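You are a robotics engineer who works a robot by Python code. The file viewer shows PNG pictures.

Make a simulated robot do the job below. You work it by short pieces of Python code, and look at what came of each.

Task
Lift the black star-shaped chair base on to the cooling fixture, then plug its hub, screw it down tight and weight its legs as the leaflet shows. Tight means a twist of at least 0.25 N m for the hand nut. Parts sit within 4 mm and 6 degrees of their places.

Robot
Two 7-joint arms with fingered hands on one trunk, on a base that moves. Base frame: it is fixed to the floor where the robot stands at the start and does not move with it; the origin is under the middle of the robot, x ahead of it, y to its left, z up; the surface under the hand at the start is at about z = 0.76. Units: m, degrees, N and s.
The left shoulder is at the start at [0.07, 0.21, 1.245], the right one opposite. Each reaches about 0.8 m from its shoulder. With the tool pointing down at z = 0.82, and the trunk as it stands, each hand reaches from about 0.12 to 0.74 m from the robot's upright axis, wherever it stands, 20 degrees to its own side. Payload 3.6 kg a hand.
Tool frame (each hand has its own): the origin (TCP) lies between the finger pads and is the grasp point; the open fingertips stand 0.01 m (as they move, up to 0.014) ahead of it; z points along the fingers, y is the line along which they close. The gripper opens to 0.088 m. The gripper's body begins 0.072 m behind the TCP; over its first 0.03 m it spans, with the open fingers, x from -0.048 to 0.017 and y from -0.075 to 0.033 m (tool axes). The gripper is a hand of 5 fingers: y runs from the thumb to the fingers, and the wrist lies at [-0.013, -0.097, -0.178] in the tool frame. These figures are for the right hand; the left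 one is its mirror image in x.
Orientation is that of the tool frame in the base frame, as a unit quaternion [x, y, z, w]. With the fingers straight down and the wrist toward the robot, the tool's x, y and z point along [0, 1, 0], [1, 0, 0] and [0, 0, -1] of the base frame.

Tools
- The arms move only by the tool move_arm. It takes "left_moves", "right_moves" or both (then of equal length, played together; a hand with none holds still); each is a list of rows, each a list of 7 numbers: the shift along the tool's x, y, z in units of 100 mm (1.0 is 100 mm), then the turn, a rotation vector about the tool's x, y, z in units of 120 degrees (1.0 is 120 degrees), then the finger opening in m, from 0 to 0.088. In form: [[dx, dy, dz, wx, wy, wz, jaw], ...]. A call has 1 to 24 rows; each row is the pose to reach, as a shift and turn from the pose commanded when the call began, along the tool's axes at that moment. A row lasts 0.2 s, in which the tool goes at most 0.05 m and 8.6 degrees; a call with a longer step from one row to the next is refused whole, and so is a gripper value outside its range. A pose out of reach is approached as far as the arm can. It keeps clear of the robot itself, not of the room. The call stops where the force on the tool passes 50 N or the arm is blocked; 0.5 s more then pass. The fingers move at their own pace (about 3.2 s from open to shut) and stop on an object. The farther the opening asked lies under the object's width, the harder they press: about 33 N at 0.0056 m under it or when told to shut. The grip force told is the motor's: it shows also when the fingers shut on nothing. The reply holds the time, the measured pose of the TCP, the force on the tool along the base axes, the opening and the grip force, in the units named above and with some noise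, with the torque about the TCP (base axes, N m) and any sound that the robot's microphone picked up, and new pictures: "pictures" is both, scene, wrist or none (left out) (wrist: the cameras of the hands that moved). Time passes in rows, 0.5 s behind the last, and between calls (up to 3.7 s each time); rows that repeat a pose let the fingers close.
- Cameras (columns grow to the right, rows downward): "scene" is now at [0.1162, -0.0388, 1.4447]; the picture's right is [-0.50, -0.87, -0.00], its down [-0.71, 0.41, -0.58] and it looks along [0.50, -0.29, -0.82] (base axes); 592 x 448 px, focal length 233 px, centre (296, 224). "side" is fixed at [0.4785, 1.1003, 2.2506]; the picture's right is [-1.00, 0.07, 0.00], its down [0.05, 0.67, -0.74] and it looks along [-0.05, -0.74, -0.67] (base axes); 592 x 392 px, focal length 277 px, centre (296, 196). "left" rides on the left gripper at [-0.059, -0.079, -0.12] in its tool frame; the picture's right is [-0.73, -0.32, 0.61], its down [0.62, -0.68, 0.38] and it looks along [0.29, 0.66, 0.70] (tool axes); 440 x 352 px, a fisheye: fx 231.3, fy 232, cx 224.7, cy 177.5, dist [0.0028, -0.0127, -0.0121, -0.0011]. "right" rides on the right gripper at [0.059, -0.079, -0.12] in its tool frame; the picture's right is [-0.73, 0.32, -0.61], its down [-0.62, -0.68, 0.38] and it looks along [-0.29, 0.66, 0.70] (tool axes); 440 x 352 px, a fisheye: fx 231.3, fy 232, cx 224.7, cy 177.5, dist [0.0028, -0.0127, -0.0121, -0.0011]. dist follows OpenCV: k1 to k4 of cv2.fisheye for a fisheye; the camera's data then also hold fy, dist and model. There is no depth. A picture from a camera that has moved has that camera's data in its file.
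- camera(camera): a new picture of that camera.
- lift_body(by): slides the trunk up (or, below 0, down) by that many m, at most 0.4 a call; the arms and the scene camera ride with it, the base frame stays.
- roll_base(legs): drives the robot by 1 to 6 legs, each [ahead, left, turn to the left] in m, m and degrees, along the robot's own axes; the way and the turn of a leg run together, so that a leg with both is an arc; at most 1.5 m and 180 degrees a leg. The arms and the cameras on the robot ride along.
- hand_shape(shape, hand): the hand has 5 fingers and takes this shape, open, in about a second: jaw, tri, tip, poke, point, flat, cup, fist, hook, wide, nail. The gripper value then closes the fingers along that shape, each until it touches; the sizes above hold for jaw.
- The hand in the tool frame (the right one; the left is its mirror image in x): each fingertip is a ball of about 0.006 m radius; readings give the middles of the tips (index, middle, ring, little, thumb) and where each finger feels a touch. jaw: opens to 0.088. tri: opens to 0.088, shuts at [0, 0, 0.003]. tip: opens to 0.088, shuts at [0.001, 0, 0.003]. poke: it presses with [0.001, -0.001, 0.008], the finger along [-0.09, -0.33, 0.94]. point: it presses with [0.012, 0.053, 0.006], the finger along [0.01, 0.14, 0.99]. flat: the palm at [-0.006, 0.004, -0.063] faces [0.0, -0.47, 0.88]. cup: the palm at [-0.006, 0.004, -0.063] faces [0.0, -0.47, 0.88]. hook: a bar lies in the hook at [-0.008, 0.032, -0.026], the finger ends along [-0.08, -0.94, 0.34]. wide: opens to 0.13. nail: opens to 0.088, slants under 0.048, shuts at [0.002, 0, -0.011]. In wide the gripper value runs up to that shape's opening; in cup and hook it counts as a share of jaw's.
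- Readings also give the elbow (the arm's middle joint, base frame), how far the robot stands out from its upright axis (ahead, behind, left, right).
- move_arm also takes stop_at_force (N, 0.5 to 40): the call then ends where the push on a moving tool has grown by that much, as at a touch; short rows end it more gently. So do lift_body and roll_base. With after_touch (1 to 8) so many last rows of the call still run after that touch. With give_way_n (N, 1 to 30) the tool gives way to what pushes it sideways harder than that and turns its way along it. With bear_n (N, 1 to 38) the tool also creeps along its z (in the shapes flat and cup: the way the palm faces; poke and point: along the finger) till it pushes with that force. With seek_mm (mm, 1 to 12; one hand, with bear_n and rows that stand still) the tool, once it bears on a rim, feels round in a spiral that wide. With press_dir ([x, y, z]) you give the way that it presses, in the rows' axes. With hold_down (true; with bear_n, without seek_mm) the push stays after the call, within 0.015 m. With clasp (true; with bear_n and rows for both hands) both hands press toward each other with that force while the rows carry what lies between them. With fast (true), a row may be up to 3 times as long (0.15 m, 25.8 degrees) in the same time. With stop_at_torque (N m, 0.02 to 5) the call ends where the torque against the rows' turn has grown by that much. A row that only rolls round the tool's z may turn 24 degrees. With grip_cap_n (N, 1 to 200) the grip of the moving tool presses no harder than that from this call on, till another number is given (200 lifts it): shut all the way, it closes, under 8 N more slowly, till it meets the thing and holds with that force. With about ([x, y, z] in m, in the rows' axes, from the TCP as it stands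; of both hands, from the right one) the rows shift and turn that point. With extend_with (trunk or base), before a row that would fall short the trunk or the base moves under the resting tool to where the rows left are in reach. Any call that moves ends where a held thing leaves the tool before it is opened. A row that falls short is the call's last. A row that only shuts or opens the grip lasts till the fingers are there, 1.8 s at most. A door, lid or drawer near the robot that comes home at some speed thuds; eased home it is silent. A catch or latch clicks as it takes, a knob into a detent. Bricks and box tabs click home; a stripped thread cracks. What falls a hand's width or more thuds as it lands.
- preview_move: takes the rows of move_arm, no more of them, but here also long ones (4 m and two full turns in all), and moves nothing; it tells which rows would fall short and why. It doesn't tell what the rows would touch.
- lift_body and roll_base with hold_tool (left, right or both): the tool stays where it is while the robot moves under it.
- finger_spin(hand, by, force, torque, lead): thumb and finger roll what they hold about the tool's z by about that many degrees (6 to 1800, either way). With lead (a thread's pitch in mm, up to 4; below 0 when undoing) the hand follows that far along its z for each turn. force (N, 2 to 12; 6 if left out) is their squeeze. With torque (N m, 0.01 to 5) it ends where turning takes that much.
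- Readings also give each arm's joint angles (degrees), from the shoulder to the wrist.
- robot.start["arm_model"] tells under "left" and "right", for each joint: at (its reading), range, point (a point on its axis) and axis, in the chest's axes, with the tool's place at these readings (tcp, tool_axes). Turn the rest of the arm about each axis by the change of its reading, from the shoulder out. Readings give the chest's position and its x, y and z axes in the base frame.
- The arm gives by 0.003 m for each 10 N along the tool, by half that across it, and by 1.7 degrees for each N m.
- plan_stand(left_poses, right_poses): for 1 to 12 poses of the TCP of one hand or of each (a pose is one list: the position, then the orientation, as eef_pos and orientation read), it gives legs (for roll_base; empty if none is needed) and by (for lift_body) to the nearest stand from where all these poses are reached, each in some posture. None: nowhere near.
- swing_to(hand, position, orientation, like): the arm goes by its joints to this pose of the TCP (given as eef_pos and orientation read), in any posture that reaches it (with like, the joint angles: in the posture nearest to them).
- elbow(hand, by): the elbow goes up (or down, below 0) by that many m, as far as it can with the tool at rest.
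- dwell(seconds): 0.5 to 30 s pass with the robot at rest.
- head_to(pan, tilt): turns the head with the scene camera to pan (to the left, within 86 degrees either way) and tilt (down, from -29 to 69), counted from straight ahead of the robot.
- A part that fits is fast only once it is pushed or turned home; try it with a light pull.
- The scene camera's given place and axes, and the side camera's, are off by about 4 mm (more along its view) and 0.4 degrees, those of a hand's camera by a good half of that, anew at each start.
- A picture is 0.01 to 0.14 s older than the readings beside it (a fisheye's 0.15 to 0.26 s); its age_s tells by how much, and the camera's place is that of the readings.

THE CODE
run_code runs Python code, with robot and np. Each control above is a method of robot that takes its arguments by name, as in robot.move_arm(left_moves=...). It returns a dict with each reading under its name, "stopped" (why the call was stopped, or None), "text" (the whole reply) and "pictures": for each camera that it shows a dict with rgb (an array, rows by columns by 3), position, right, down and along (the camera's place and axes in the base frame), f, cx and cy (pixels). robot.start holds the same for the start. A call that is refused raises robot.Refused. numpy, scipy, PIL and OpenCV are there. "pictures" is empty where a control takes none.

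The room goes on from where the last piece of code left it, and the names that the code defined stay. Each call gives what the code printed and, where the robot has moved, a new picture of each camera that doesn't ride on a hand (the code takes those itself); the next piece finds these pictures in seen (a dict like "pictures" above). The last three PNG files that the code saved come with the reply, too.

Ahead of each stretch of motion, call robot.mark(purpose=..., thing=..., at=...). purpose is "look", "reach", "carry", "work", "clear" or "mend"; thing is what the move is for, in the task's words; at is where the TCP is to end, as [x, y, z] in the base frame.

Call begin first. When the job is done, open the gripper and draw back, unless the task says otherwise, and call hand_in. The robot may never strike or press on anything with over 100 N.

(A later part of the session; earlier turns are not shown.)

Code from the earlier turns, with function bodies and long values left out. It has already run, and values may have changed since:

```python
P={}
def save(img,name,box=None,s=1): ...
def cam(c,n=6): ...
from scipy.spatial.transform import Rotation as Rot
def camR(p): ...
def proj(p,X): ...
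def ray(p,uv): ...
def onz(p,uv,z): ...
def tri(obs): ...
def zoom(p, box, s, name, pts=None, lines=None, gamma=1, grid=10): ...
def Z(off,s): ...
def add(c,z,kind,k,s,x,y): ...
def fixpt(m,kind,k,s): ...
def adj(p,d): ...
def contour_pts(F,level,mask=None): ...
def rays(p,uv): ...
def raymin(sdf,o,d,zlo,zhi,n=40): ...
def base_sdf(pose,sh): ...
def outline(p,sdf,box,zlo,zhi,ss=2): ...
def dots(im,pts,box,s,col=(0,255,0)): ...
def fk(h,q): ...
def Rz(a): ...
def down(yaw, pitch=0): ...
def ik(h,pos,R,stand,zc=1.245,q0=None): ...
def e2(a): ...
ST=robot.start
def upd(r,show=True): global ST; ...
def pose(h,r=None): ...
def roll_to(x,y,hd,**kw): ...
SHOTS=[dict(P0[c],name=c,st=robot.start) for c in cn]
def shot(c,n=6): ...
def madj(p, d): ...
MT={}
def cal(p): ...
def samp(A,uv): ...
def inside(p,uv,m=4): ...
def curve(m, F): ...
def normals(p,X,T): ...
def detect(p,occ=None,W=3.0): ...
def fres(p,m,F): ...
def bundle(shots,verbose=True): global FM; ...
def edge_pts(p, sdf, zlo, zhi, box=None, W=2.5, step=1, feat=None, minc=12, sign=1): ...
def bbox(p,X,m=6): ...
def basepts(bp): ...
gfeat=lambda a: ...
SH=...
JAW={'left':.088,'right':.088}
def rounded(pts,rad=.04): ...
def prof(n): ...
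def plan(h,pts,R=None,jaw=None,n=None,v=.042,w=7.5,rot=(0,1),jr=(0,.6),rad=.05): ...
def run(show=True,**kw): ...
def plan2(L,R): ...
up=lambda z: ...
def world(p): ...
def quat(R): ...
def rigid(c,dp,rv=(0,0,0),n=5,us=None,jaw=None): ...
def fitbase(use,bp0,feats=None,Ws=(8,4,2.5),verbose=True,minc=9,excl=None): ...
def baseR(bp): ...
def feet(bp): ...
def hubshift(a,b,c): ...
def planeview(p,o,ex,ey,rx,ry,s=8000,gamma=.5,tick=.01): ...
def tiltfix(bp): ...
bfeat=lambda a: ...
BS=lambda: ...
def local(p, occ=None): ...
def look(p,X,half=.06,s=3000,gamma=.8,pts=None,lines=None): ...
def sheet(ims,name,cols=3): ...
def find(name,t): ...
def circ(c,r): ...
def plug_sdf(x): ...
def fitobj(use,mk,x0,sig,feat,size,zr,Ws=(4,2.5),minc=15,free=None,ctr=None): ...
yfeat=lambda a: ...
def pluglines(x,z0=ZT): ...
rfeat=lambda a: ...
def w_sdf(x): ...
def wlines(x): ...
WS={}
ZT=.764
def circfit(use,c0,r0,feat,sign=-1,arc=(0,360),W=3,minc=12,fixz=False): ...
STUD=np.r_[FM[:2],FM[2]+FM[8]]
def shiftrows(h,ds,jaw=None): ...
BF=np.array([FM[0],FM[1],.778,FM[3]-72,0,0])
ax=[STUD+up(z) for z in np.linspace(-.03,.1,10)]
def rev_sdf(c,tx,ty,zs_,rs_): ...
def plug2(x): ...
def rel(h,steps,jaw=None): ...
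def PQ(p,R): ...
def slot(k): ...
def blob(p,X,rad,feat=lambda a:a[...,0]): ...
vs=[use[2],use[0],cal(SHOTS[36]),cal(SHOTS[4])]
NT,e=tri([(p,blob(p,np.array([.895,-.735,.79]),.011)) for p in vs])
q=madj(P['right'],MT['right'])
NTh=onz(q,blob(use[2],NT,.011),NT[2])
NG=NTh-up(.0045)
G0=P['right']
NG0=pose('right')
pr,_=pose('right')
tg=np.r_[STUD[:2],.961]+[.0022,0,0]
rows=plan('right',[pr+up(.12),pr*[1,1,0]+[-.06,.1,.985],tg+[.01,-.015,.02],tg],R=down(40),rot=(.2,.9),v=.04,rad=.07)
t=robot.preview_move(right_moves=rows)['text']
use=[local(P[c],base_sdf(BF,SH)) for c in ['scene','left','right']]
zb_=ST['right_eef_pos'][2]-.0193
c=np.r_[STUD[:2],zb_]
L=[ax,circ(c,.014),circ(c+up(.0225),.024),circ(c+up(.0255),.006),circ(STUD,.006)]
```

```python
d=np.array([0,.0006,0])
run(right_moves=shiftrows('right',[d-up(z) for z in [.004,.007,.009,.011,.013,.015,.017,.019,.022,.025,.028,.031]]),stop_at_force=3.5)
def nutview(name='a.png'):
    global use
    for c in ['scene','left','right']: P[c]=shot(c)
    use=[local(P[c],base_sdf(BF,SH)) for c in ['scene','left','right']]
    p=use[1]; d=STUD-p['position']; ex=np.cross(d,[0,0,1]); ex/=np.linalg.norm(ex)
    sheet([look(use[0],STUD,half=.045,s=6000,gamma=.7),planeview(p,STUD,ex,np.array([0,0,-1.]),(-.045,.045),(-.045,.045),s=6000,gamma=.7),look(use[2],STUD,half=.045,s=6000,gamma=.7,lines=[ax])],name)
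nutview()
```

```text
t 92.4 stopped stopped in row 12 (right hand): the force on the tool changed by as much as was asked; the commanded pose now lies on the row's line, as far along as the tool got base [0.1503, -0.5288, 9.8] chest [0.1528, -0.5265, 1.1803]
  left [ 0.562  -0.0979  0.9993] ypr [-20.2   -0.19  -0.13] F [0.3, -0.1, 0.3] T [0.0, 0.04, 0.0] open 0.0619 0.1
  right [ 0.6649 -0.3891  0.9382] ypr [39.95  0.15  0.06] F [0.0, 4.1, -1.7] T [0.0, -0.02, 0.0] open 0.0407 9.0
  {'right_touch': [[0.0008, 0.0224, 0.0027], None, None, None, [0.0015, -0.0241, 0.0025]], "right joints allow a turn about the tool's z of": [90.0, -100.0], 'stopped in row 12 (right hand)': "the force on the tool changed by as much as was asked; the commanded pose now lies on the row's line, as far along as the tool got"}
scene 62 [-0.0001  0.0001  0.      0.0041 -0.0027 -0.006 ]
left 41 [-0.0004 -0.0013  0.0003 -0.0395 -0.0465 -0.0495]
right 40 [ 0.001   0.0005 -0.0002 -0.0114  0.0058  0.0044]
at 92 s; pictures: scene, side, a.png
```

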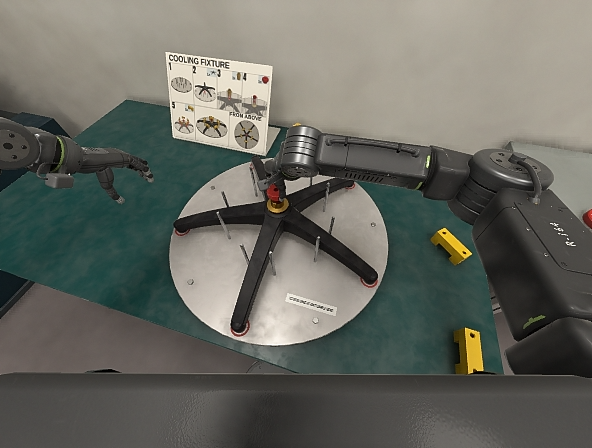

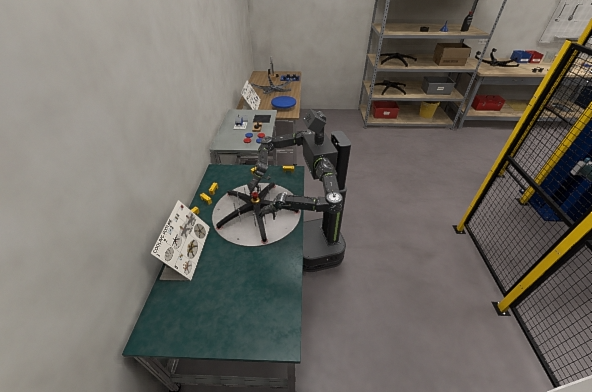

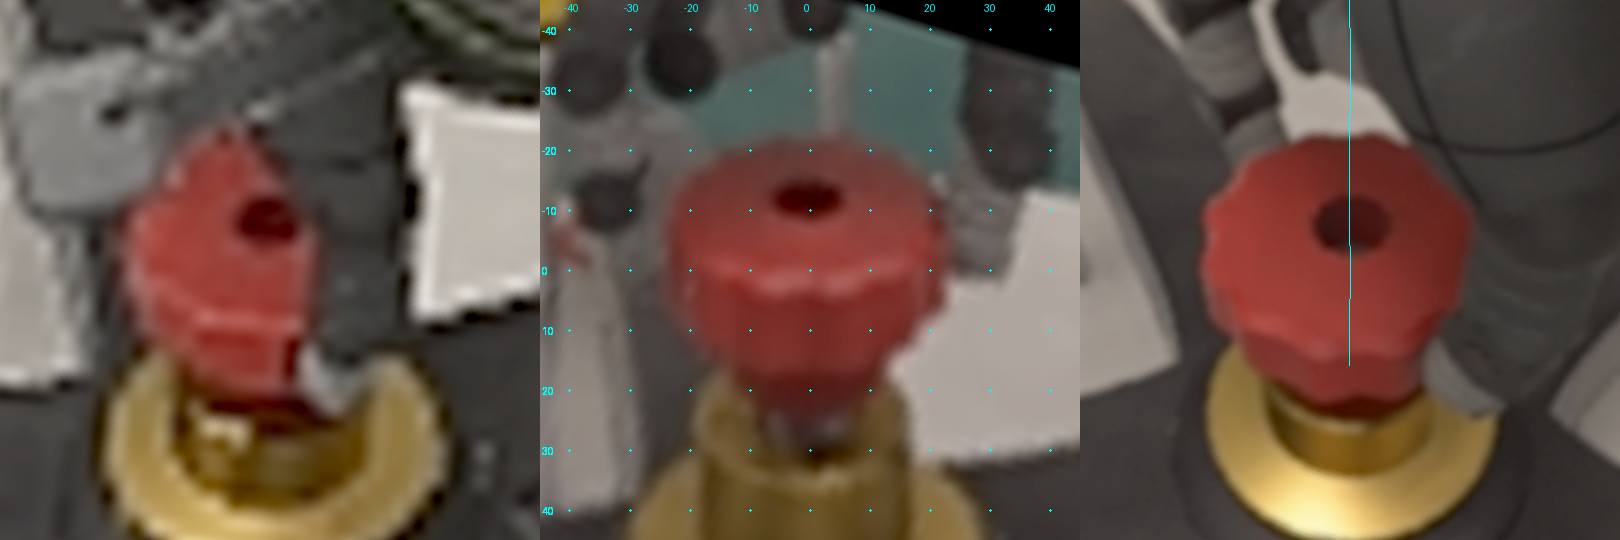

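```python
robot.mark(purpose='work',thing='hand nut',at=[float(STUD[0]),float(STUD[1]),.928])
run(right_moves=shiftrows('right',[[-.0003,.0008,0]]*3),bear_n=3)
nutview()
```

```text
t 93.2 stopped None base [0.1503, -0.5288, 9.8] chest [0.1517, -0.5273, 1.1821]
  left [ 0.5617 -0.0984  0.9997] ypr [-20.2   -0.19  -0.13] F [0.1, -0.6, 0.0] T [0.03, 0.0, -0.01] open 0.0619 0.0
  right [ 0.6644 -0.3883  0.9372] ypr [39.95  0.    0.  ] F [-0.1, 1.7, 4.2] T [-0.02, 0.01, -0.03] open 0.041 8.9
  {'left_mean force': [0.26, -0.19, 0.06], 'right_mean force': [-0.29, 1.43, 2.66], 'right_touch': [[0.0015, 0.0212, 0.0031], None, None, None, [0.0004, -0.024, 0.0018]], "right joints allow a turn about the tool's z of": [90.0, -100.0]}
scene 61 [-0.0002  0.0001 -0.      0.004  -0.0069  0.0045]
left 42 [-0.0001  0.      0.0005  0.0049 -0.0198 -0.0103]
right 39 [ 0.0003  0.0001 -0.0006 -0.0157  0.0523  0.0078]
at 93 s; pictures: scene, side, a.png
```

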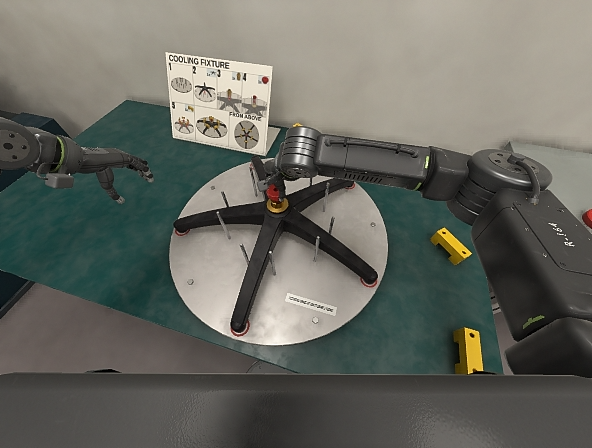

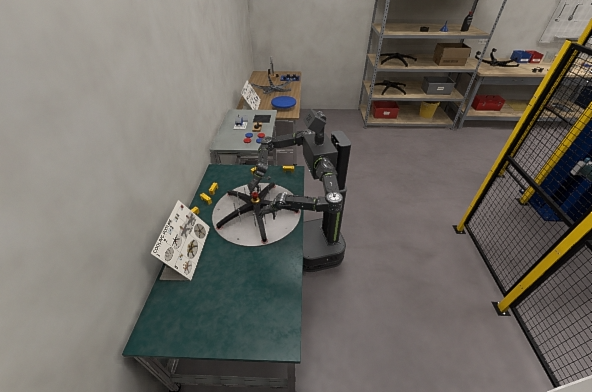

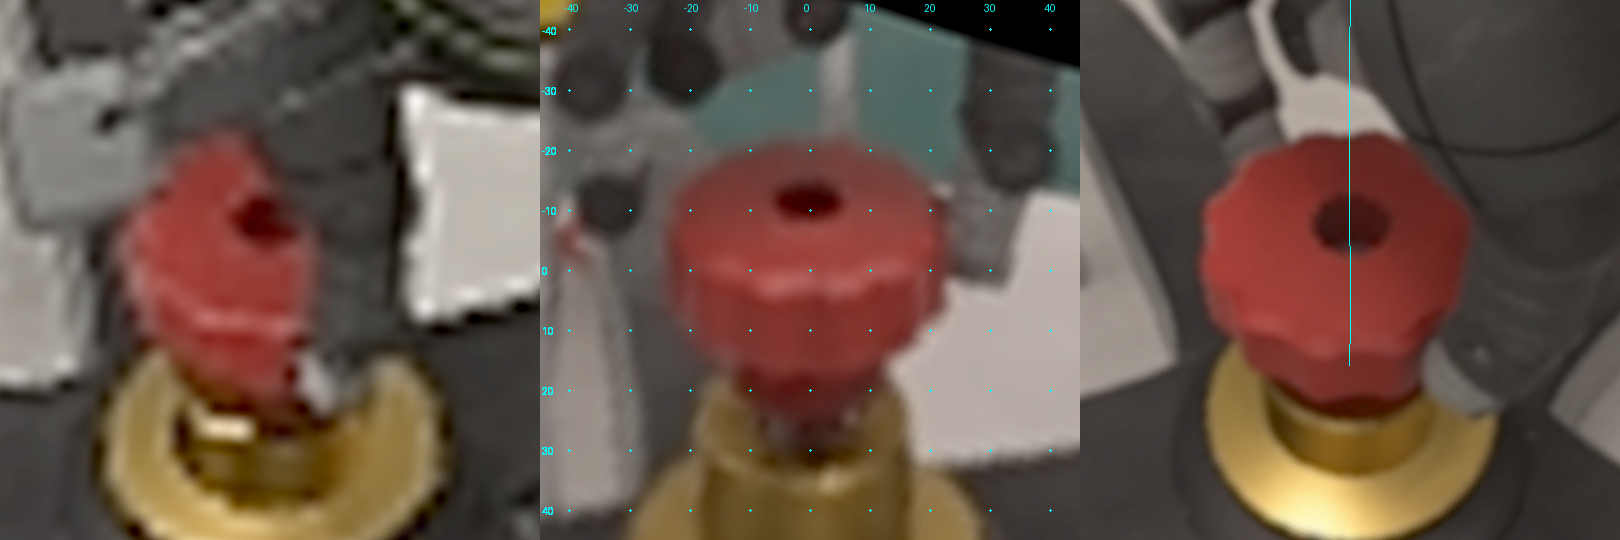

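```python
def nutz():
    p=use[1]; u=blob(p,np.r_[STUD[:2],NZ],.009); d=ray(p,u); o=p['position']; t=((STUD-o)[:2]@d[:2])/(d[:2]@d[:2]); return (o+t*d)[2]
NZ=.9445; NZ=nutz(); print('nut top',NZ)
r=upd(robot.finger_spin(hand='right',by=360,force=6,torque=.35,lead=2.0)); print(r['text'])
nutview(); NZ=nutz(); print('nut top',NZ)
```

```text
nut top 0.9452051281939343
t 117.6 stopped None base [0.1503, -0.5288, 9.8] chest [0.1531, -0.5281, 1.1805]
  left [ 0.562  -0.0983  0.9995] ypr [-20.2   -0.19  -0.13] F [-0.3, 0.4, -0.6] T [0.01, -0.02, 0.06] open 0.0619 0.1
  right [ 0.6635 -0.3899  0.9339] ypr [39.95  0.05  0.1 ] F [1.3, 0.0, -0.3] T [0.0, 0.01, 0.0] open 0.0589 0.1
  {'fingers rolled': 360.0, 'strokes': 12}
clock: 117.6
left_eef_pos: [0.562, -0.0983, 0.9995]
left_orientation: [0.82, 0.572, 0.0, 0.002]
left_contact_force: [-0.3, 0.4, -0.6]
left_wrist_torque: [0.01, -0.02, 0.06]
left_opening: 0.0619
left_grip_force: 0.1
left_shape: jaw
left_fingertips: [[-0.005, 0.0364, 0.0033], [0.0091, 0.0354, 0.003], [0.0233, 0.0365, 0.0009], [0.0357, 0.0362, -0.0106], [0.001, -0.0374, 0.0028]]
left_joint angles: [112.1, 85.2, -114.1, 111.4, 94.3, -50.3, -5.5]
left_elbow: [0.1854, -0.0025, 1.1912]
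right_eef_pos: [0.6635, -0.3899, 0.9339]
right_orientation: [0.423, 0.906, 0.0, -0.001]
right_contact_force: [1.3, 0.0, -0.3]
right_wrist_torque: [0.0, 0.01, 0.0]
right_opening: 0.0589
right_grip_force: 0.1
right_shape: tip
right_fingertips: [[0.0082, 0.0289, 0.0034], [-0.0067, -0.002, -0.0429], [-0.0214, -0.005, -0.0501], [-0.0304, -0.0064, -0.0552], [-0.0068, -0.0306, 0.0032]]
right_joint angles: [77.6, 20.4, -87.5, 98.8, 48.7, -66.0, 54.5]
right_elbow: [0.5576, -0.7552, 1.1228]
trunk travel left (down, up): [-0.718, 0.222]
robot x, y, heading: [0.1503, -0.5288, 9.8]
stands out: [0.573, 0.267, 0.579, 0.345]
chest position: [0.1531, -0.5281, 1.1805]
chest axes: [[0.9854, 0.1704, -0.0027], [-0.1704, 0.9854, -0.0014], [0.0024, 0.0018, 1.0]]
head pan, tilt: [0.0, 54.9]
fingers rolled: 360.0
strokes: 12
scene 61 [-0.0001 -0.     -0.      0.0168 -0.0025 -0.0026]
left 43 [-0.0001  0.      0.0005 -0.0054 -0.0045  0.0008]
right 43 [-0.0005  0.0006 -0.0008 -0.0516  0.0134  0.0426]
nut top 0.9430061870824262
at 118 s; pictures: scene, side, a.png
```

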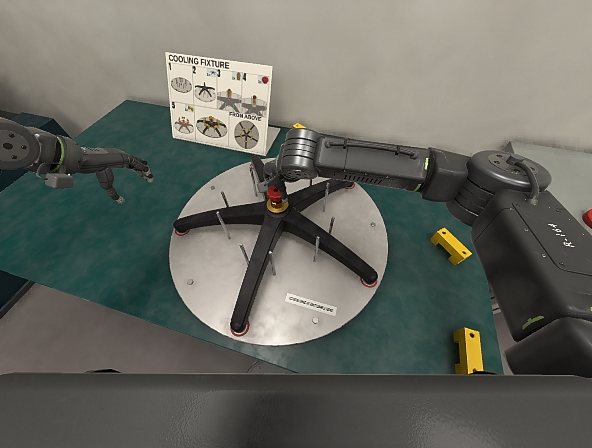

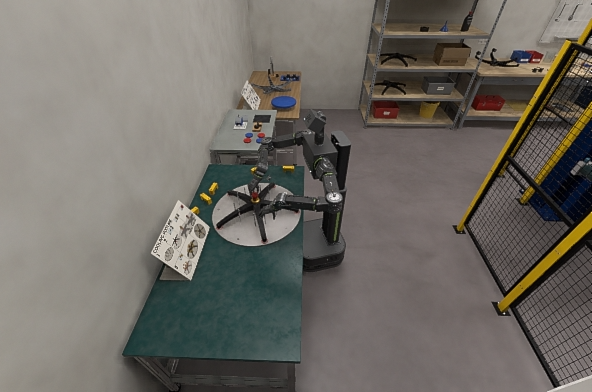

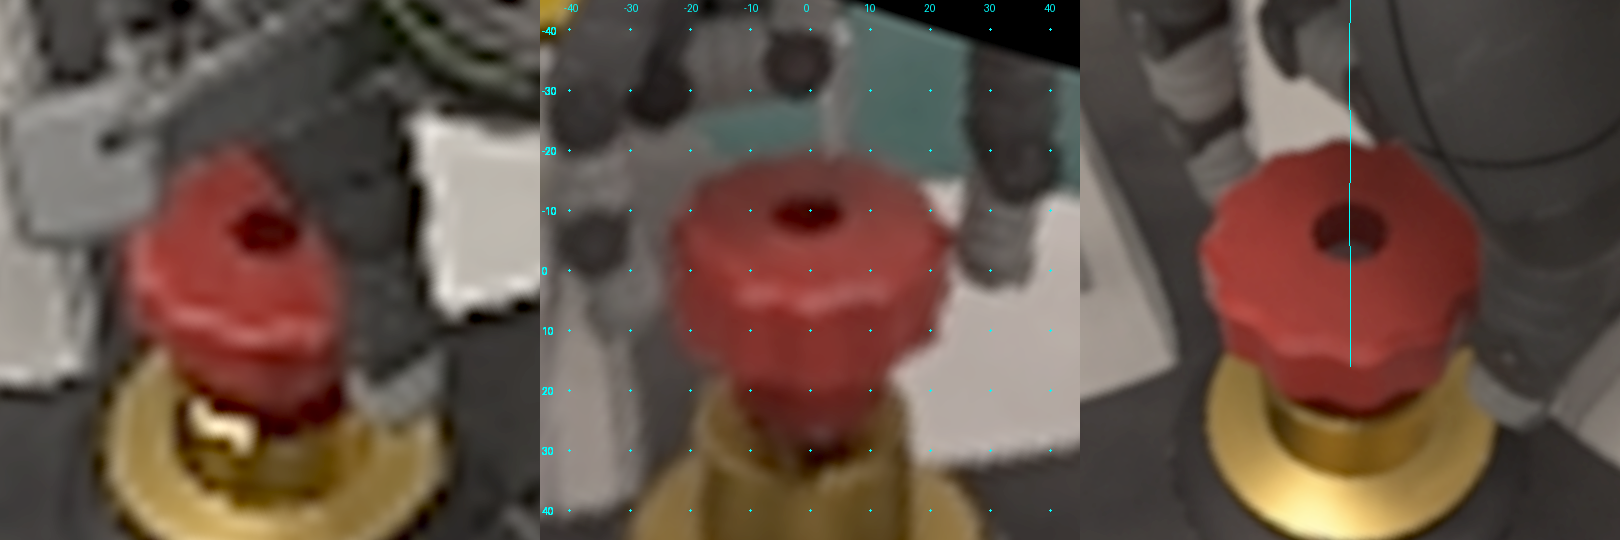

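```python
r=upd(robot.finger_spin(hand='right',by=900,force=6,torque=.35,lead=2.2))
nutview(); NZ-=.005; NZ=nutz(); print('nut top',NZ)
```

```text
t 196.9 stopped None base [0.1503, -0.5288, 9.8] chest [0.1548, -0.5277, 1.1802]
  left [ 0.562  -0.0983  0.9995] ypr [-20.2   -0.19  -0.13] F [-1.4, 0.1, -0.3] T [0.0, 0.01, 0.02] open 0.0619 0.0
  right [ 0.6561 -0.3817  0.9297] ypr [5.19 0.48 0.18] F [0.5, 0.4, 0.2] T [-0.01, 0.0, -0.02] open 0.0566 0.1
  {'left_mean force': [0.13, 0.19, 0.01], 'right_mean force': [0.34, 1.98, 0.13], 'right_touch': [[0.0002, 0.0285, 0.0044], None, None, None, None], 'fingers rolled': 900.0, 'strokes': 28}
scene 61 [-0.0002  0.0001  0.      0.0016 -0.005   0.0056]
left 41 [-0.0002 -0.      0.0005 -0.0089 -0.0084  0.0045]
right 43 [-0.0004  0.0004  0.0009  0.0328 -0.0454  0.0485]
nut top 0.9391634521959242
at 197 s; pictures: scene, side, a.png
```

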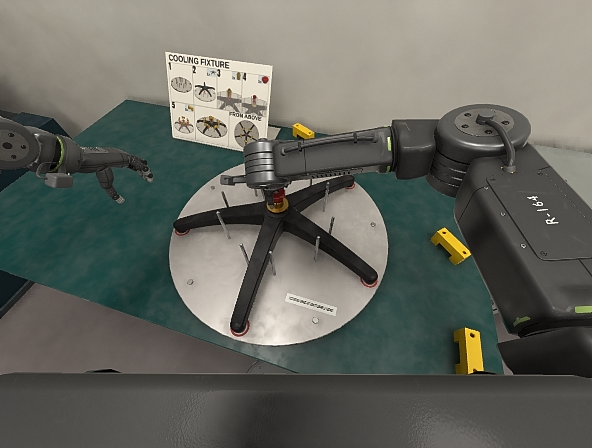

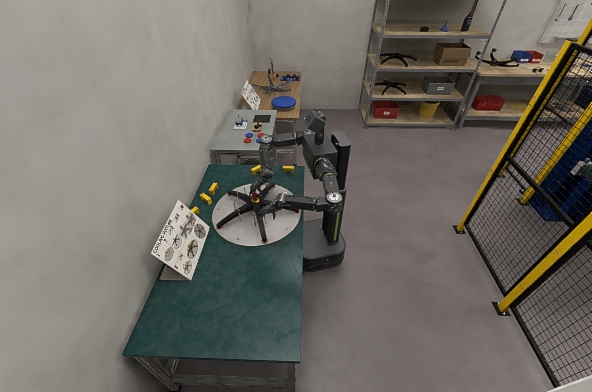

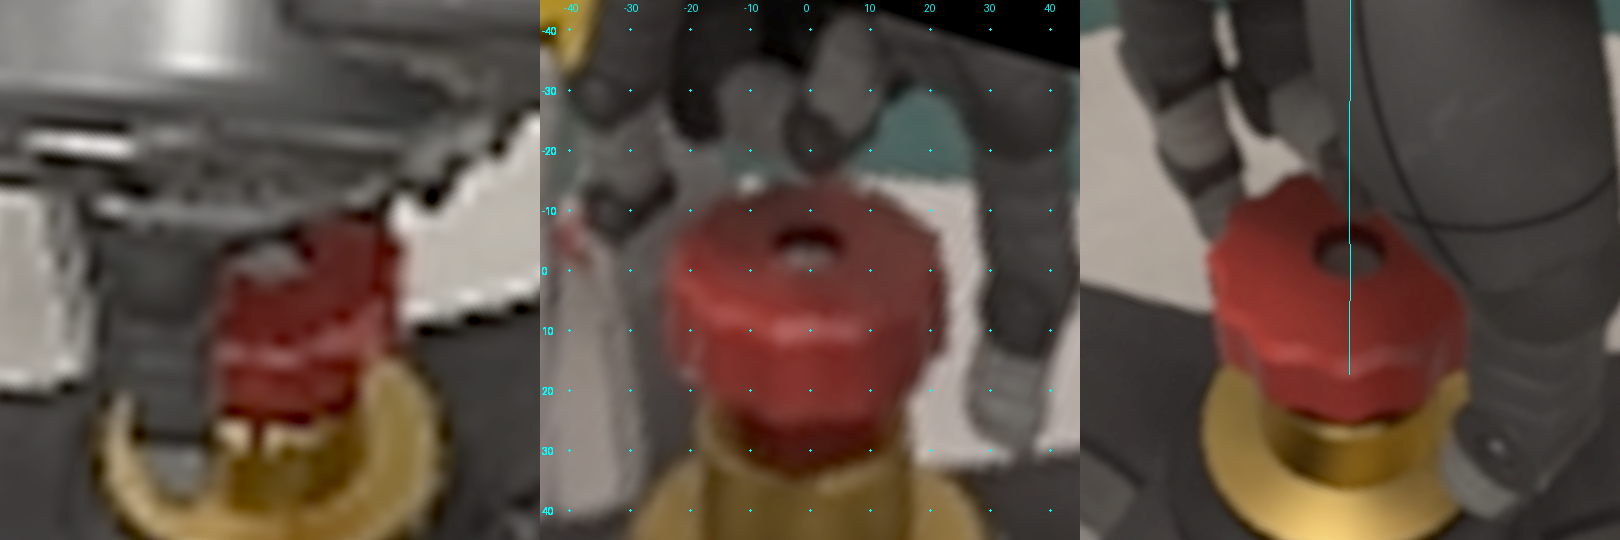

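```python
print(r['text'][-300:])
NC=np.array([.6627,-.3883,.930])
rows=plan('right',[NC],R=down(88),jaw=.068,w=8)
# centre first, so that the fingers turn clear of the lobes
rows=np.array(rows); n=len(rows); rows[:,:3]=rows[-1,:3]*np.minimum((np.arange(n)+1)/2,1)[:,None]; rows=rows.tolist()
t=robot.preview_move(right_moves=rows)['text']; print(n,t); assert 'fall short' not in t
run(right_moves=rows+rows[-1:])
nutview()
def tcp_vis(h,p=None):
    # TCP corrected by the picture's own fit to the fixture
    p=p or P[h]; a,R=pose(h,p['st']); d=p.get('d',np.zeros(6)); W=Rot.from_rotvec(d[3:],degrees=True).as_matrix()
    return p['position']+d[:3]+W@(a-p['position']),W@R
a,R=tcp_vis('right'); print(R.T@(STUD-a),ST['right_fingertips'])
```

```text
up): [-0.718, 0.222]
robot x, y, heading: [0.1503, -0.5288, 9.8]
stands out: [0.571, 0.267, 0.579, 0.286]
chest position: [0.1548, -0.5277, 1.1802]
chest axes: [[0.9854, 0.1704, -0.0027], [-0.1704, 0.9854, -0.0016], [0.0024, 0.0021, 1.0]]
head pan, tilt: [0.0, 54.9]
fingers rolled: 900.0
strokes: 28
12 every row is in reach
right fingertips at the last pose, as now bent (base frame): [[0.664, -0.356, 0.925], [0.669, -0.393, 0.97], [0.683, -0.396, 0.977], [0.692, -0.397, 0.982], [0.661, -0.423, 0.927]]
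t 199.8 stopped None base [0.1503, -0.5288, 9.8] chest [0.1532, -0.5268, 1.1823]
  left [ 0.562  -0.0982  0.9995] ypr [-20.2   -0.19  -0.13] F [0.0, 1.1, -0.2] T [0.01, 0.0, -0.02] open 0.0619 0.1
  right [ 0.6626 -0.3893  0.9306] ypr [88.28  0.23 -0.12] F [-0.1, -0.3, 0.8] T [0.01, 0.03, 0.01] open 0.0696 0.1
  {"right joints allow a turn about the tool's z of": [140.0, -50.0]}
scene 65 [-0.0001  0.0001 -0.      0.0149 -0.0049 -0.0167]
left 44 [-0.0002 -0.      0.0005 -0.0118 -0.0035 -0.0052]
right 34 [ 0.0018  0.0004 -0.     -0.0044  0.1074 -0.1517]
[ 0.003   0.001  -0.0027] [[-0.0002, 0.0405, 0.0034], [-0.0074, -0.0029, -0.0398], [-0.0219, -0.0065, -0.0463], [-0.0304, -0.0066, -0.0517], [0.0007, -0.04, 0.0029]]
at 200 s; pictures: scene, side, a.png
```

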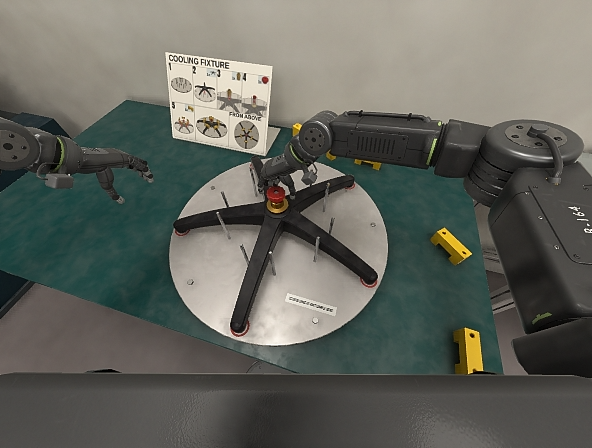

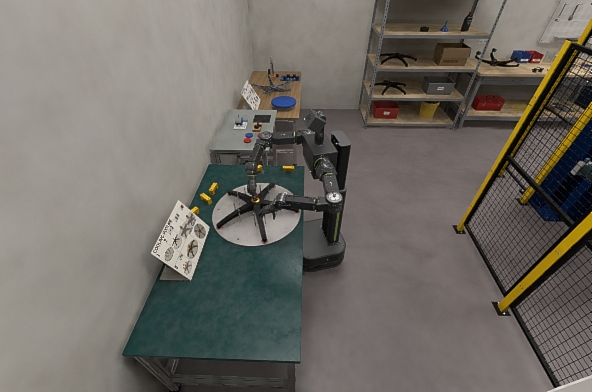

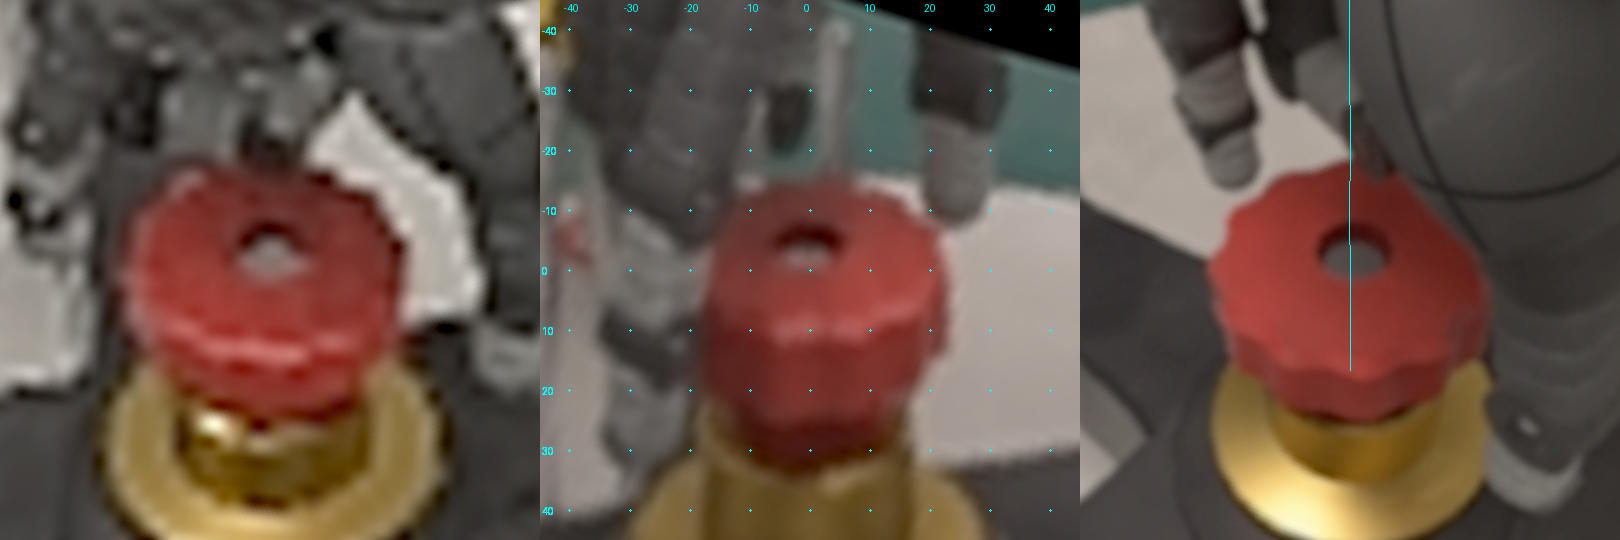

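```python
# where the stud's axis lies in the hand, against the picture in which the nut was held centred
def tocam(p,X): return camR(p)@(X-p['position'])
g=cal(G0); Xg=onz(g,blob(g,NTh,.011),NTh[2]); a0,Rg=NG0; M=Rg.T@camR(g).T
off=M@(tocam(use[2],np.r_[STUD[:2],.937])-tocam(g,Xg))+[.001,-.0013,0]; print(off)
o=np.clip(off[:2],-.002,.002)*10
run(right_moves=[[o[0],o[1],0,0,0,0,0.]]*2,grip_cap_n=22)
if ST.get('right_touch') is None or ST['right_grip_force']<15: run(right_moves=[[0,0,0,0,0,0,0.]]*2)
rows=[[0,0,.00007*a,0,0,a/120,0.] for a in np.cumsum([2,4]+[5]*15+[3])]
t=robot.preview_move(right_moves=rows)['text']; print(t); assert 'fall short' not in t
run(right_moves=rows,stop_at_torque=.35)
nutview()
```

```text
[ 0.0022  0.001  -0.0013]
t 200.8 stopped None base [0.1503, -0.5288, 9.8] chest [0.1531, -0.5269, 1.1823]
  left [ 0.562  -0.0983  0.9996] ypr [-20.2   -0.19  -0.13] F [-0.4, -1.5, 0.6] T [0.0, 0.0, 0.01] open 0.0619 0.1
  right [ 0.6605 -0.3897  0.93  ] ypr [88.05  0.11 -0.  ] F [0.1, -0.1, -0.8] T [-0.01, 0.0, 0.01] open 0.0529 0.1
  {"right joints allow a turn about the tool's z of": [140.0, -50.0]}
t 201.9 stopped None base [0.1503, -0.5288, 9.8] chest [0.1539, -0.5286, 1.1829]
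  left [ 0.5625 -0.1001  0.9986] ypr [-20.2   -0.12  -0.23] F [-0.2, 0.0, 0.5] T [0.01, 0.0, 0.0] open 0.0619 0.0
  right [ 0.6637 -0.3896  0.9291] ypr [87.94  0.34 -0.12] F [4.7, -1.0, 0.8] T [0.04, -0.07, -0.22] open 0.0402 22.2
  {'left_mean force': [-0.01, -0.07, -0.2], 'right_mean force': [0.59, -0.11, 0.08], 'right_touch': [[0.0071, 0.0244, 0.0039], None, None, None, [0.0013, -0.022, 0.0023]], "right joints allow a turn about the tool's z of": [140.0, -50.0]}
every row is in reach
right fingertips at the last pose, as now bent (base frame): [[0.686, -0.379, 0.925], [0.658, -0.396, 0.973], [0.656, -0.41, 0.979], [0.655, -0.419, 0.984], [0.634, -0.39, 0.926]]
t 203.1 stopped stopped in row 4 (right hand): the torque grew by the amount asked; the commanded pose is now the measured one base [0.1502, -0.5287, 9.8] chest [0.1529, -0.5275, 1.1838]
  left [ 0.5627 -0.0996  0.999 ] ypr [-20.2   -0.19  -0.13] F [0.1, -0.5, -0.8] T [-0.02, -0.01, 0.02] open 0.0619 0.0
  right [ 0.6568 -0.3877  0.9295] ypr [83.    0.34 -0.14] F [-4.0, 2.7, 0.9] T [-0.01, 0.02, 0.38] open 0.0337 21.3
  {'right_touch': [[0.0007, 0.022, 0.0033], None, None, None, [0.0032, -0.0211, 0.0031]], "right joints allow a turn about the tool's z of": [130.0, -60.0], 'stopped in row 4 (right hand)': 'the torque grew by the amount asked; the commanded pose is now the measured one'}
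scene 65 [-0.0005  0.0002  0.0003  0.0058  0.0026 -0.0022]
left 40 [-0.0018 -0.0001  0.0008 -0.0519  0.0513 -0.0961]
right 29 [ 0.0005  0.0005  0.0004 -0.0753 -0.0399 -0.0426]
at 203 s; pictures: scene, side, a.png
```

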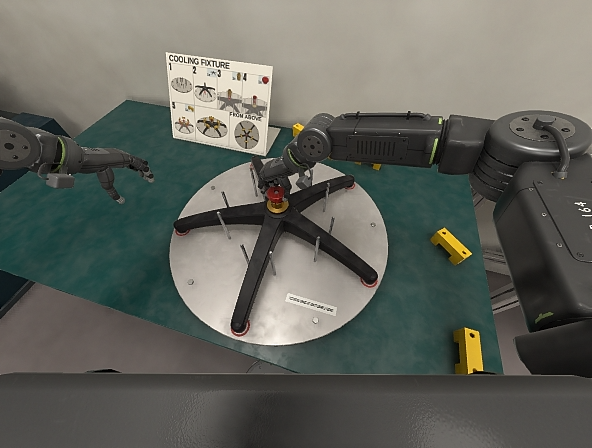

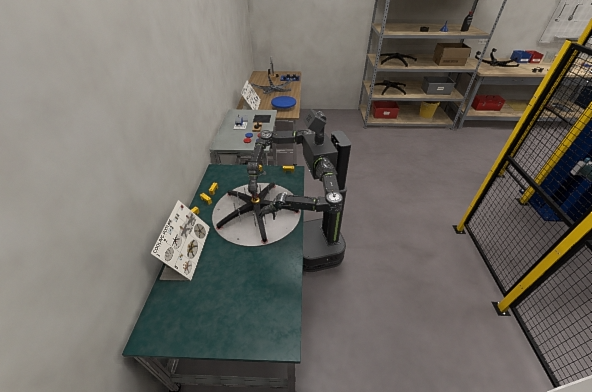

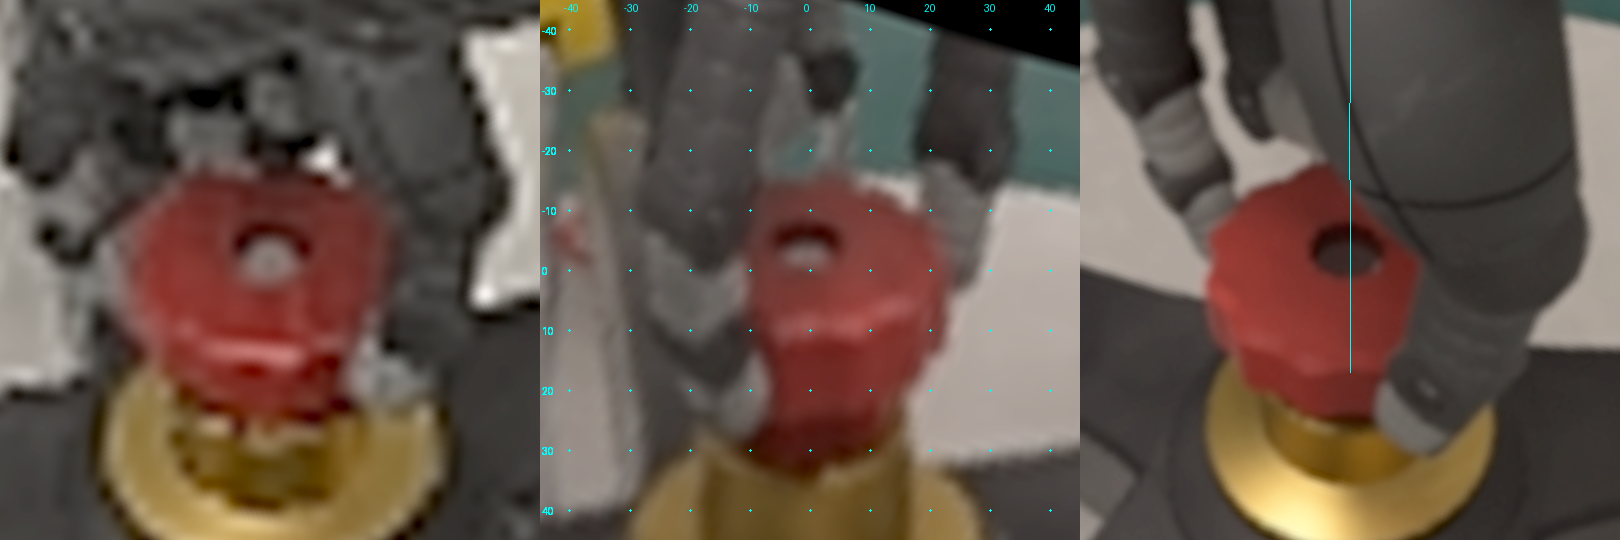

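```python
pr,_=pose('right')
robot.mark(purpose='clear',thing='hand nut',at=(pr+up(.07)).tolist())
run(right_moves=[[0,0,0,0,0,0,.068]],grip_cap_n=200)
run(right_moves=plan('right',[pr+up(.05),pr+[-.02,-.08,.075]],v=.035))
upd(robot.hand_shape(shape='jaw',hand='right')); JAW['right']=.088
nutview()
WD=[.096,.030,.045,.049,.018]
def fitw(use,g,z0=ZT,tilt=1e-3,sz=1e-5,Ws=(4,2.5)):
    mk=lambda x: w_sdf([*x[:3],*WD,*x[3:]])
    x=fitobj(use,mk,[*g[:3],z0,0,0],[.01,.01,5,sz,tilt,tilt],yfeat,.06,(z0-.01,z0+.056),Ws=Ws,minc=30)
    return np.array([*x[:3],*WD,*x[3:]])
sc2=cal(find('scene',78.5)); r2=cal(find('right',78.5))
for n,vs in [(1,[0,2,3,4,36,42,48]),(2,[0,2,3,4,42,48]),(3,[0,2,3,4,42,48]),(4,[0,34,49]),(5,[0,3,34,42])]:
    WS[n]=fitw([cal(SHOTS[i]) for i in vs]+[sc2]+([r2] if n in(2,3) else []),WS[n])
G5=np.r_[WS[5][:2],.7945]
rows=plan('right',[G5+[.04,.09,.17],G5+up(.06)],R=down(WS[5][2]+90),jaw=.052,rad=.08)
print(len(rows),robot.preview_move(right_moves=rows)['text'])
print(robot.preview_move(right_moves=plan('right',[G5+[.04,.09,.17],G5+up(.06),G5],R=down(WS[5][2]+90),jaw=.052,rad=.08))['text'])
```

```text
t 205.2 stopped None base [0.1503, -0.5288, 9.8] chest [0.1532, -0.5273, 1.1824]
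  left [ 0.5626 -0.1     0.9994] ypr [-20.2   -0.19  -0.13] F [-0.5, -0.6, 0.5] T [0.0, 0.01, 0.01] open 0.0619 0.0
  right [ 0.6569 -0.3881  0.9298] ypr [83.35  0.57 -0.15] F [0.8, -0.2, 0.0] T [-0.01, 0.0, -0.04] open 0.065 0.0
  {'left_mean force': [0.11, -0.02, -0.13], 'right_mean force': [-0.93, 0.34, -0.19], "right joints allow a turn about the tool's z of": [130.0, -60.0]}
t 207.0 stopped None base [0.1503, -0.5288, 9.8] chest [0.1531, -0.5277, 1.1819]
  left [ 0.5626 -0.1     0.9993] ypr [-20.2   -0.19  -0.13] F [0.3, 0.8, -0.5] T [0.01, 0.01, -0.03] open 0.0619 0.1
  right [ 0.6377 -0.4685  1.0029] ypr [82.43  0.24  0.1 ] F [0.2, -0.4, 0.5] T [-0.03, -0.02, -0.02] open 0.065 0.0
  {"right joints allow a turn about the tool's z of": [160.0, -70.0]}
t 207.9 stopped None base [0.1503, -0.5288, 9.8] chest [0.1531, -0.5277, 1.1819]
  left [ 0.5626 -0.1001  0.9994] ypr [-20.2   -0.19  -0.13] F [-0.3, -0.6, 0.1] T [0.01, 0.02, 0.0] open 0.0619 0.0
  right [ 0.6376 -0.4685  1.0027] ypr [82.43  0.34 -0.02] F [-0.3, -0.3, 0.5] T [-0.01, 0.01, -0.01] open 0.0853 0.1
scene 71 [-0.0002 -0.      0.0002  0.0034 -0.0096 -0.0001]
left 40 [-0.0012 -0.0003  0.0004 -0.0351  0.0668 -0.0683]
right 47 [-0.0001  0.0003  0.0004 -0.0377 -0.0768  0.0055]
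[ 1.1303 -0.3859 54.2806  0.764   0.      0.    ] res 0.11 [76, 108, 90, 122, 136, 86, 128, 90]
[  1.0594  -0.5406 -44.8378   0.764   -0.      -0.    ] res 0.17 [62, 82, 88, 104, 92, 90, 97, 274]
[ 1.0175 -0.6575 75.1515  0.764  -0.      0.    ] res 0.1 [76, 96, 77, 131, 102, 105, 110, 366]
[ 0.6759 -0.8873 37.2161  0.764  -0.      0.    ] res 0.1 [92, 128, 225, 168]
[ 0.3969 -0.8732 -8.2594  0.764   0.     -0.    ] res 0.07 [120, 121, 87, 113, 136]
14 every row is in reach
right fingertips at the last pose, as now bent (base frame): [[0.398, -0.824, 0.852], [0.412, -0.83, 0.851], [0.426, -0.834, 0.852], [0.438, -0.84, 0.866], [0.389, -0.923, 0.852]]
every row is in reach
right fingertips at the last pose, as now bent (base frame): [[0.399, -0.824, 0.792], [0.412, -0.83, 0.791], [0.426, -0.834, 0.792], [0.438, -0.839, 0.806], [0.389, -0.922, 0.792]]
at 208 s; pictures: scene, side, a.png
```

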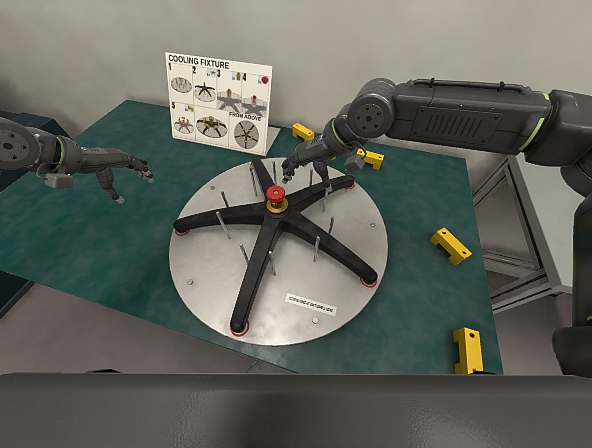

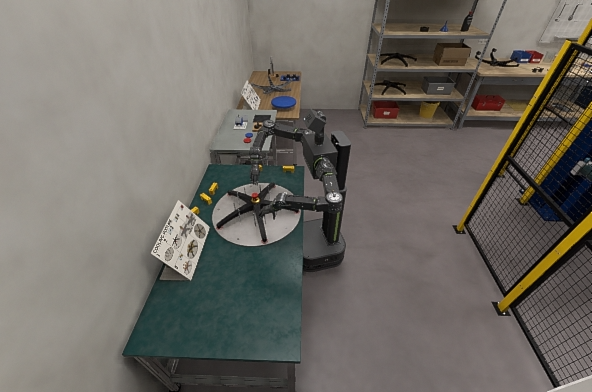

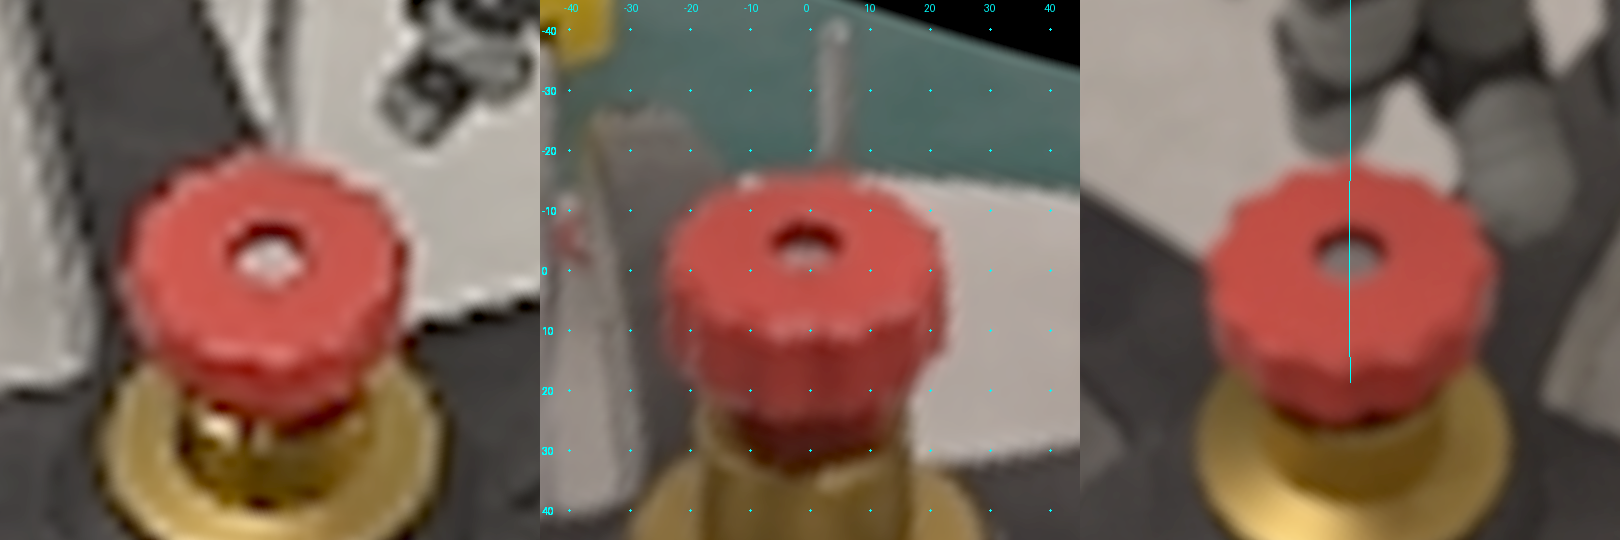

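```python
robot.mark(purpose='reach',thing='leg weight',at=G5.tolist())
rows=plan('right',[G5+[.03,.07,.12],G5+up(.05)],R=down(WS[5][2]+90),jaw=.052,rad=.08)
t=robot.preview_move(right_moves=rows)['text']; assert 'fall short' not in t,t
run(right_moves=rows); print(ST['right_joint angles'])
P['right']=shot('right'); p=cal(P['right'])
X=fitw([p],WS[5])
zoom(p,(0,0,440,352),2.5,'a.png',grid=50,gamma=.8,lines=wlines(X))
```

```text
t 212.0 stopped None base [0.1503, -0.5288, 9.8] chest [0.1511, -0.5289, 1.181]
  left [ 0.5625 -0.0993  0.9991] ypr [-20.2   -0.19  -0.13] F [-0.1, -0.2, 0.2] T [0.0, 0.05, -0.02] open 0.0619 0.0
  right [ 0.397  -0.874   0.8436] ypr [81.85  0.12  0.11] F [0.0, -0.1, -0.2] T [-0.01, 0.02, 0.0] open 0.0499 0.0
  {"right joints allow a turn about the tool's z of": [70.0, -80.0]}
[89.7, 125.6, -124.2, 125.7, 111.0, -54.6, -89.6]
[ 0.3971 -0.8747 -8.0424  0.764  -0.      0.    ] res 0.08 [280]
at 212 s; pictures: scene, side, a.png
```

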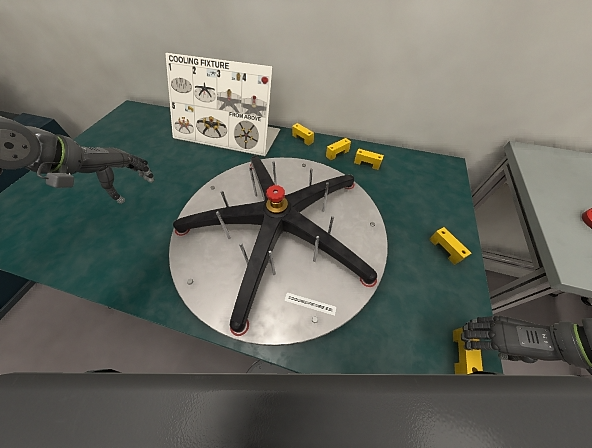

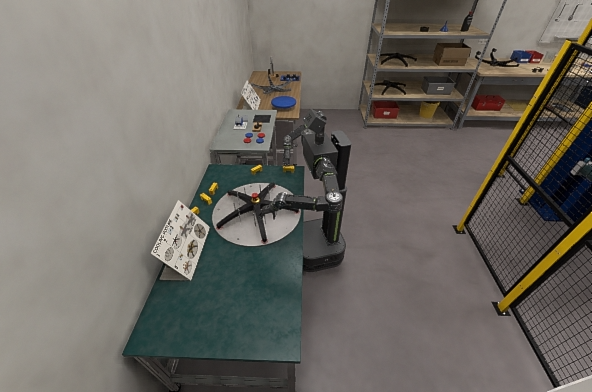

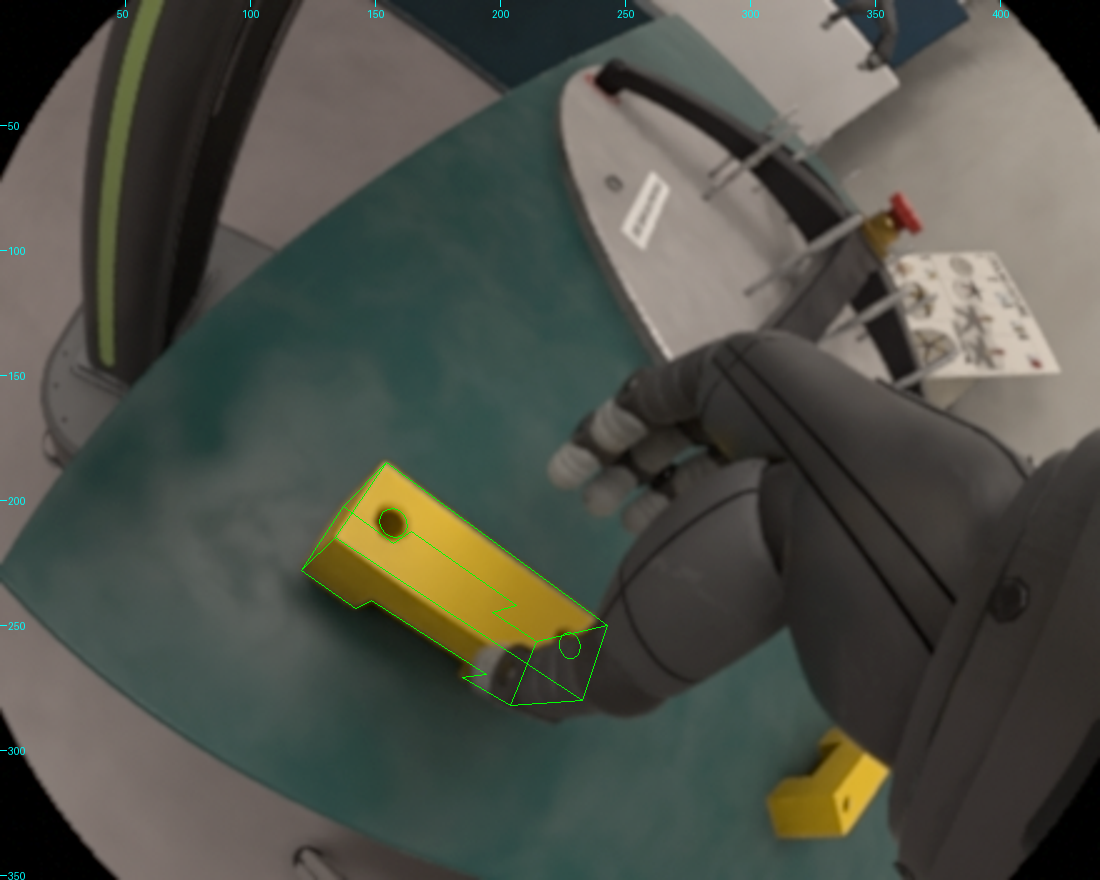

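```python
def grip(h,n=3):
    run(**{h+'_moves':[[0,0,0,0,0,0,0.]]*n})
G5=np.r_[X[:2],.7945]
run(right_moves=plan('right',[G5],R=down(X[2]+90),v=.018))
grip('right')
P['right']=shot('right'); p=cal(P['right']); G0=P['right']
X=fitw([p],X)
a,R=pose('right'); print('in hand',R.T@(np.r_[X[:2],X[8]]-a))
zoom(p,(0,0,440,352),2.5,'a.png',grid=50,gamma=.8,lines=wlines(X))
sheet([look(q,STUD-up(.02),half=.045,s=6000,gamma=.7) for q in (p,cal(SHOTS[-2]))],'b.png')
```

```text
t 213.1 stopped None base [0.1503, -0.5288, 9.8] chest [0.1513, -0.529, 1.1809]
  left [ 0.5626 -0.0994  0.9991] ypr [-20.2   -0.19  -0.13] F [-1.0, -0.9, -0.4] T [-0.02, -0.01, 0.01] open 0.0619 0.0
  right [ 0.3994 -0.8742  0.7964] ypr [81.74 -0.14 -0.33] F [0.3, 0.4, -0.5] T [0.01, -0.03, 0.02] open 0.0499 0.0
  {"right joints allow a turn about the tool's z of": [40.0, -110.0]}
t 215.2 stopped None base [0.1503, -0.5288, 9.8] chest [0.1519, -0.5297, 1.1811]
  left [ 0.563  -0.1     0.9979] ypr [-20.2   -0.12  -0.23] F [0.5, 0.1, -0.6] T [0.0, -0.03, -0.03] open 0.0619 0.1
  right [ 0.3996 -0.8757  0.7971] ypr [81.85  0.1  -0.24] F [3.1, 0.4, 0.4] T [-0.07, 0.04, 0.04] open 0.0209 32.8
  {'left_mean force': [0.06, -0.06, 0.11], 'right_mean force': [0.53, 0.78, -0.03], 'right_touch': [[0.0062, 0.0161, 0.0031], [-0.009, 0.0137, 0.0035], [-0.0222, 0.013, 0.0007], [-0.0365, 0.0118, -0.0097], [0.0023, -0.0156, 0.0018]], "right joints allow a turn about the tool's z of": [40.0, -110.0]}
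[  0.3994  -0.8744 -13.0094   0.764   -0.       0.    ] res 0.17 [278]
in hand [0.0005 0.0013 0.0331]
at 215 s; pictures: scene, side, a.png, b.png
```

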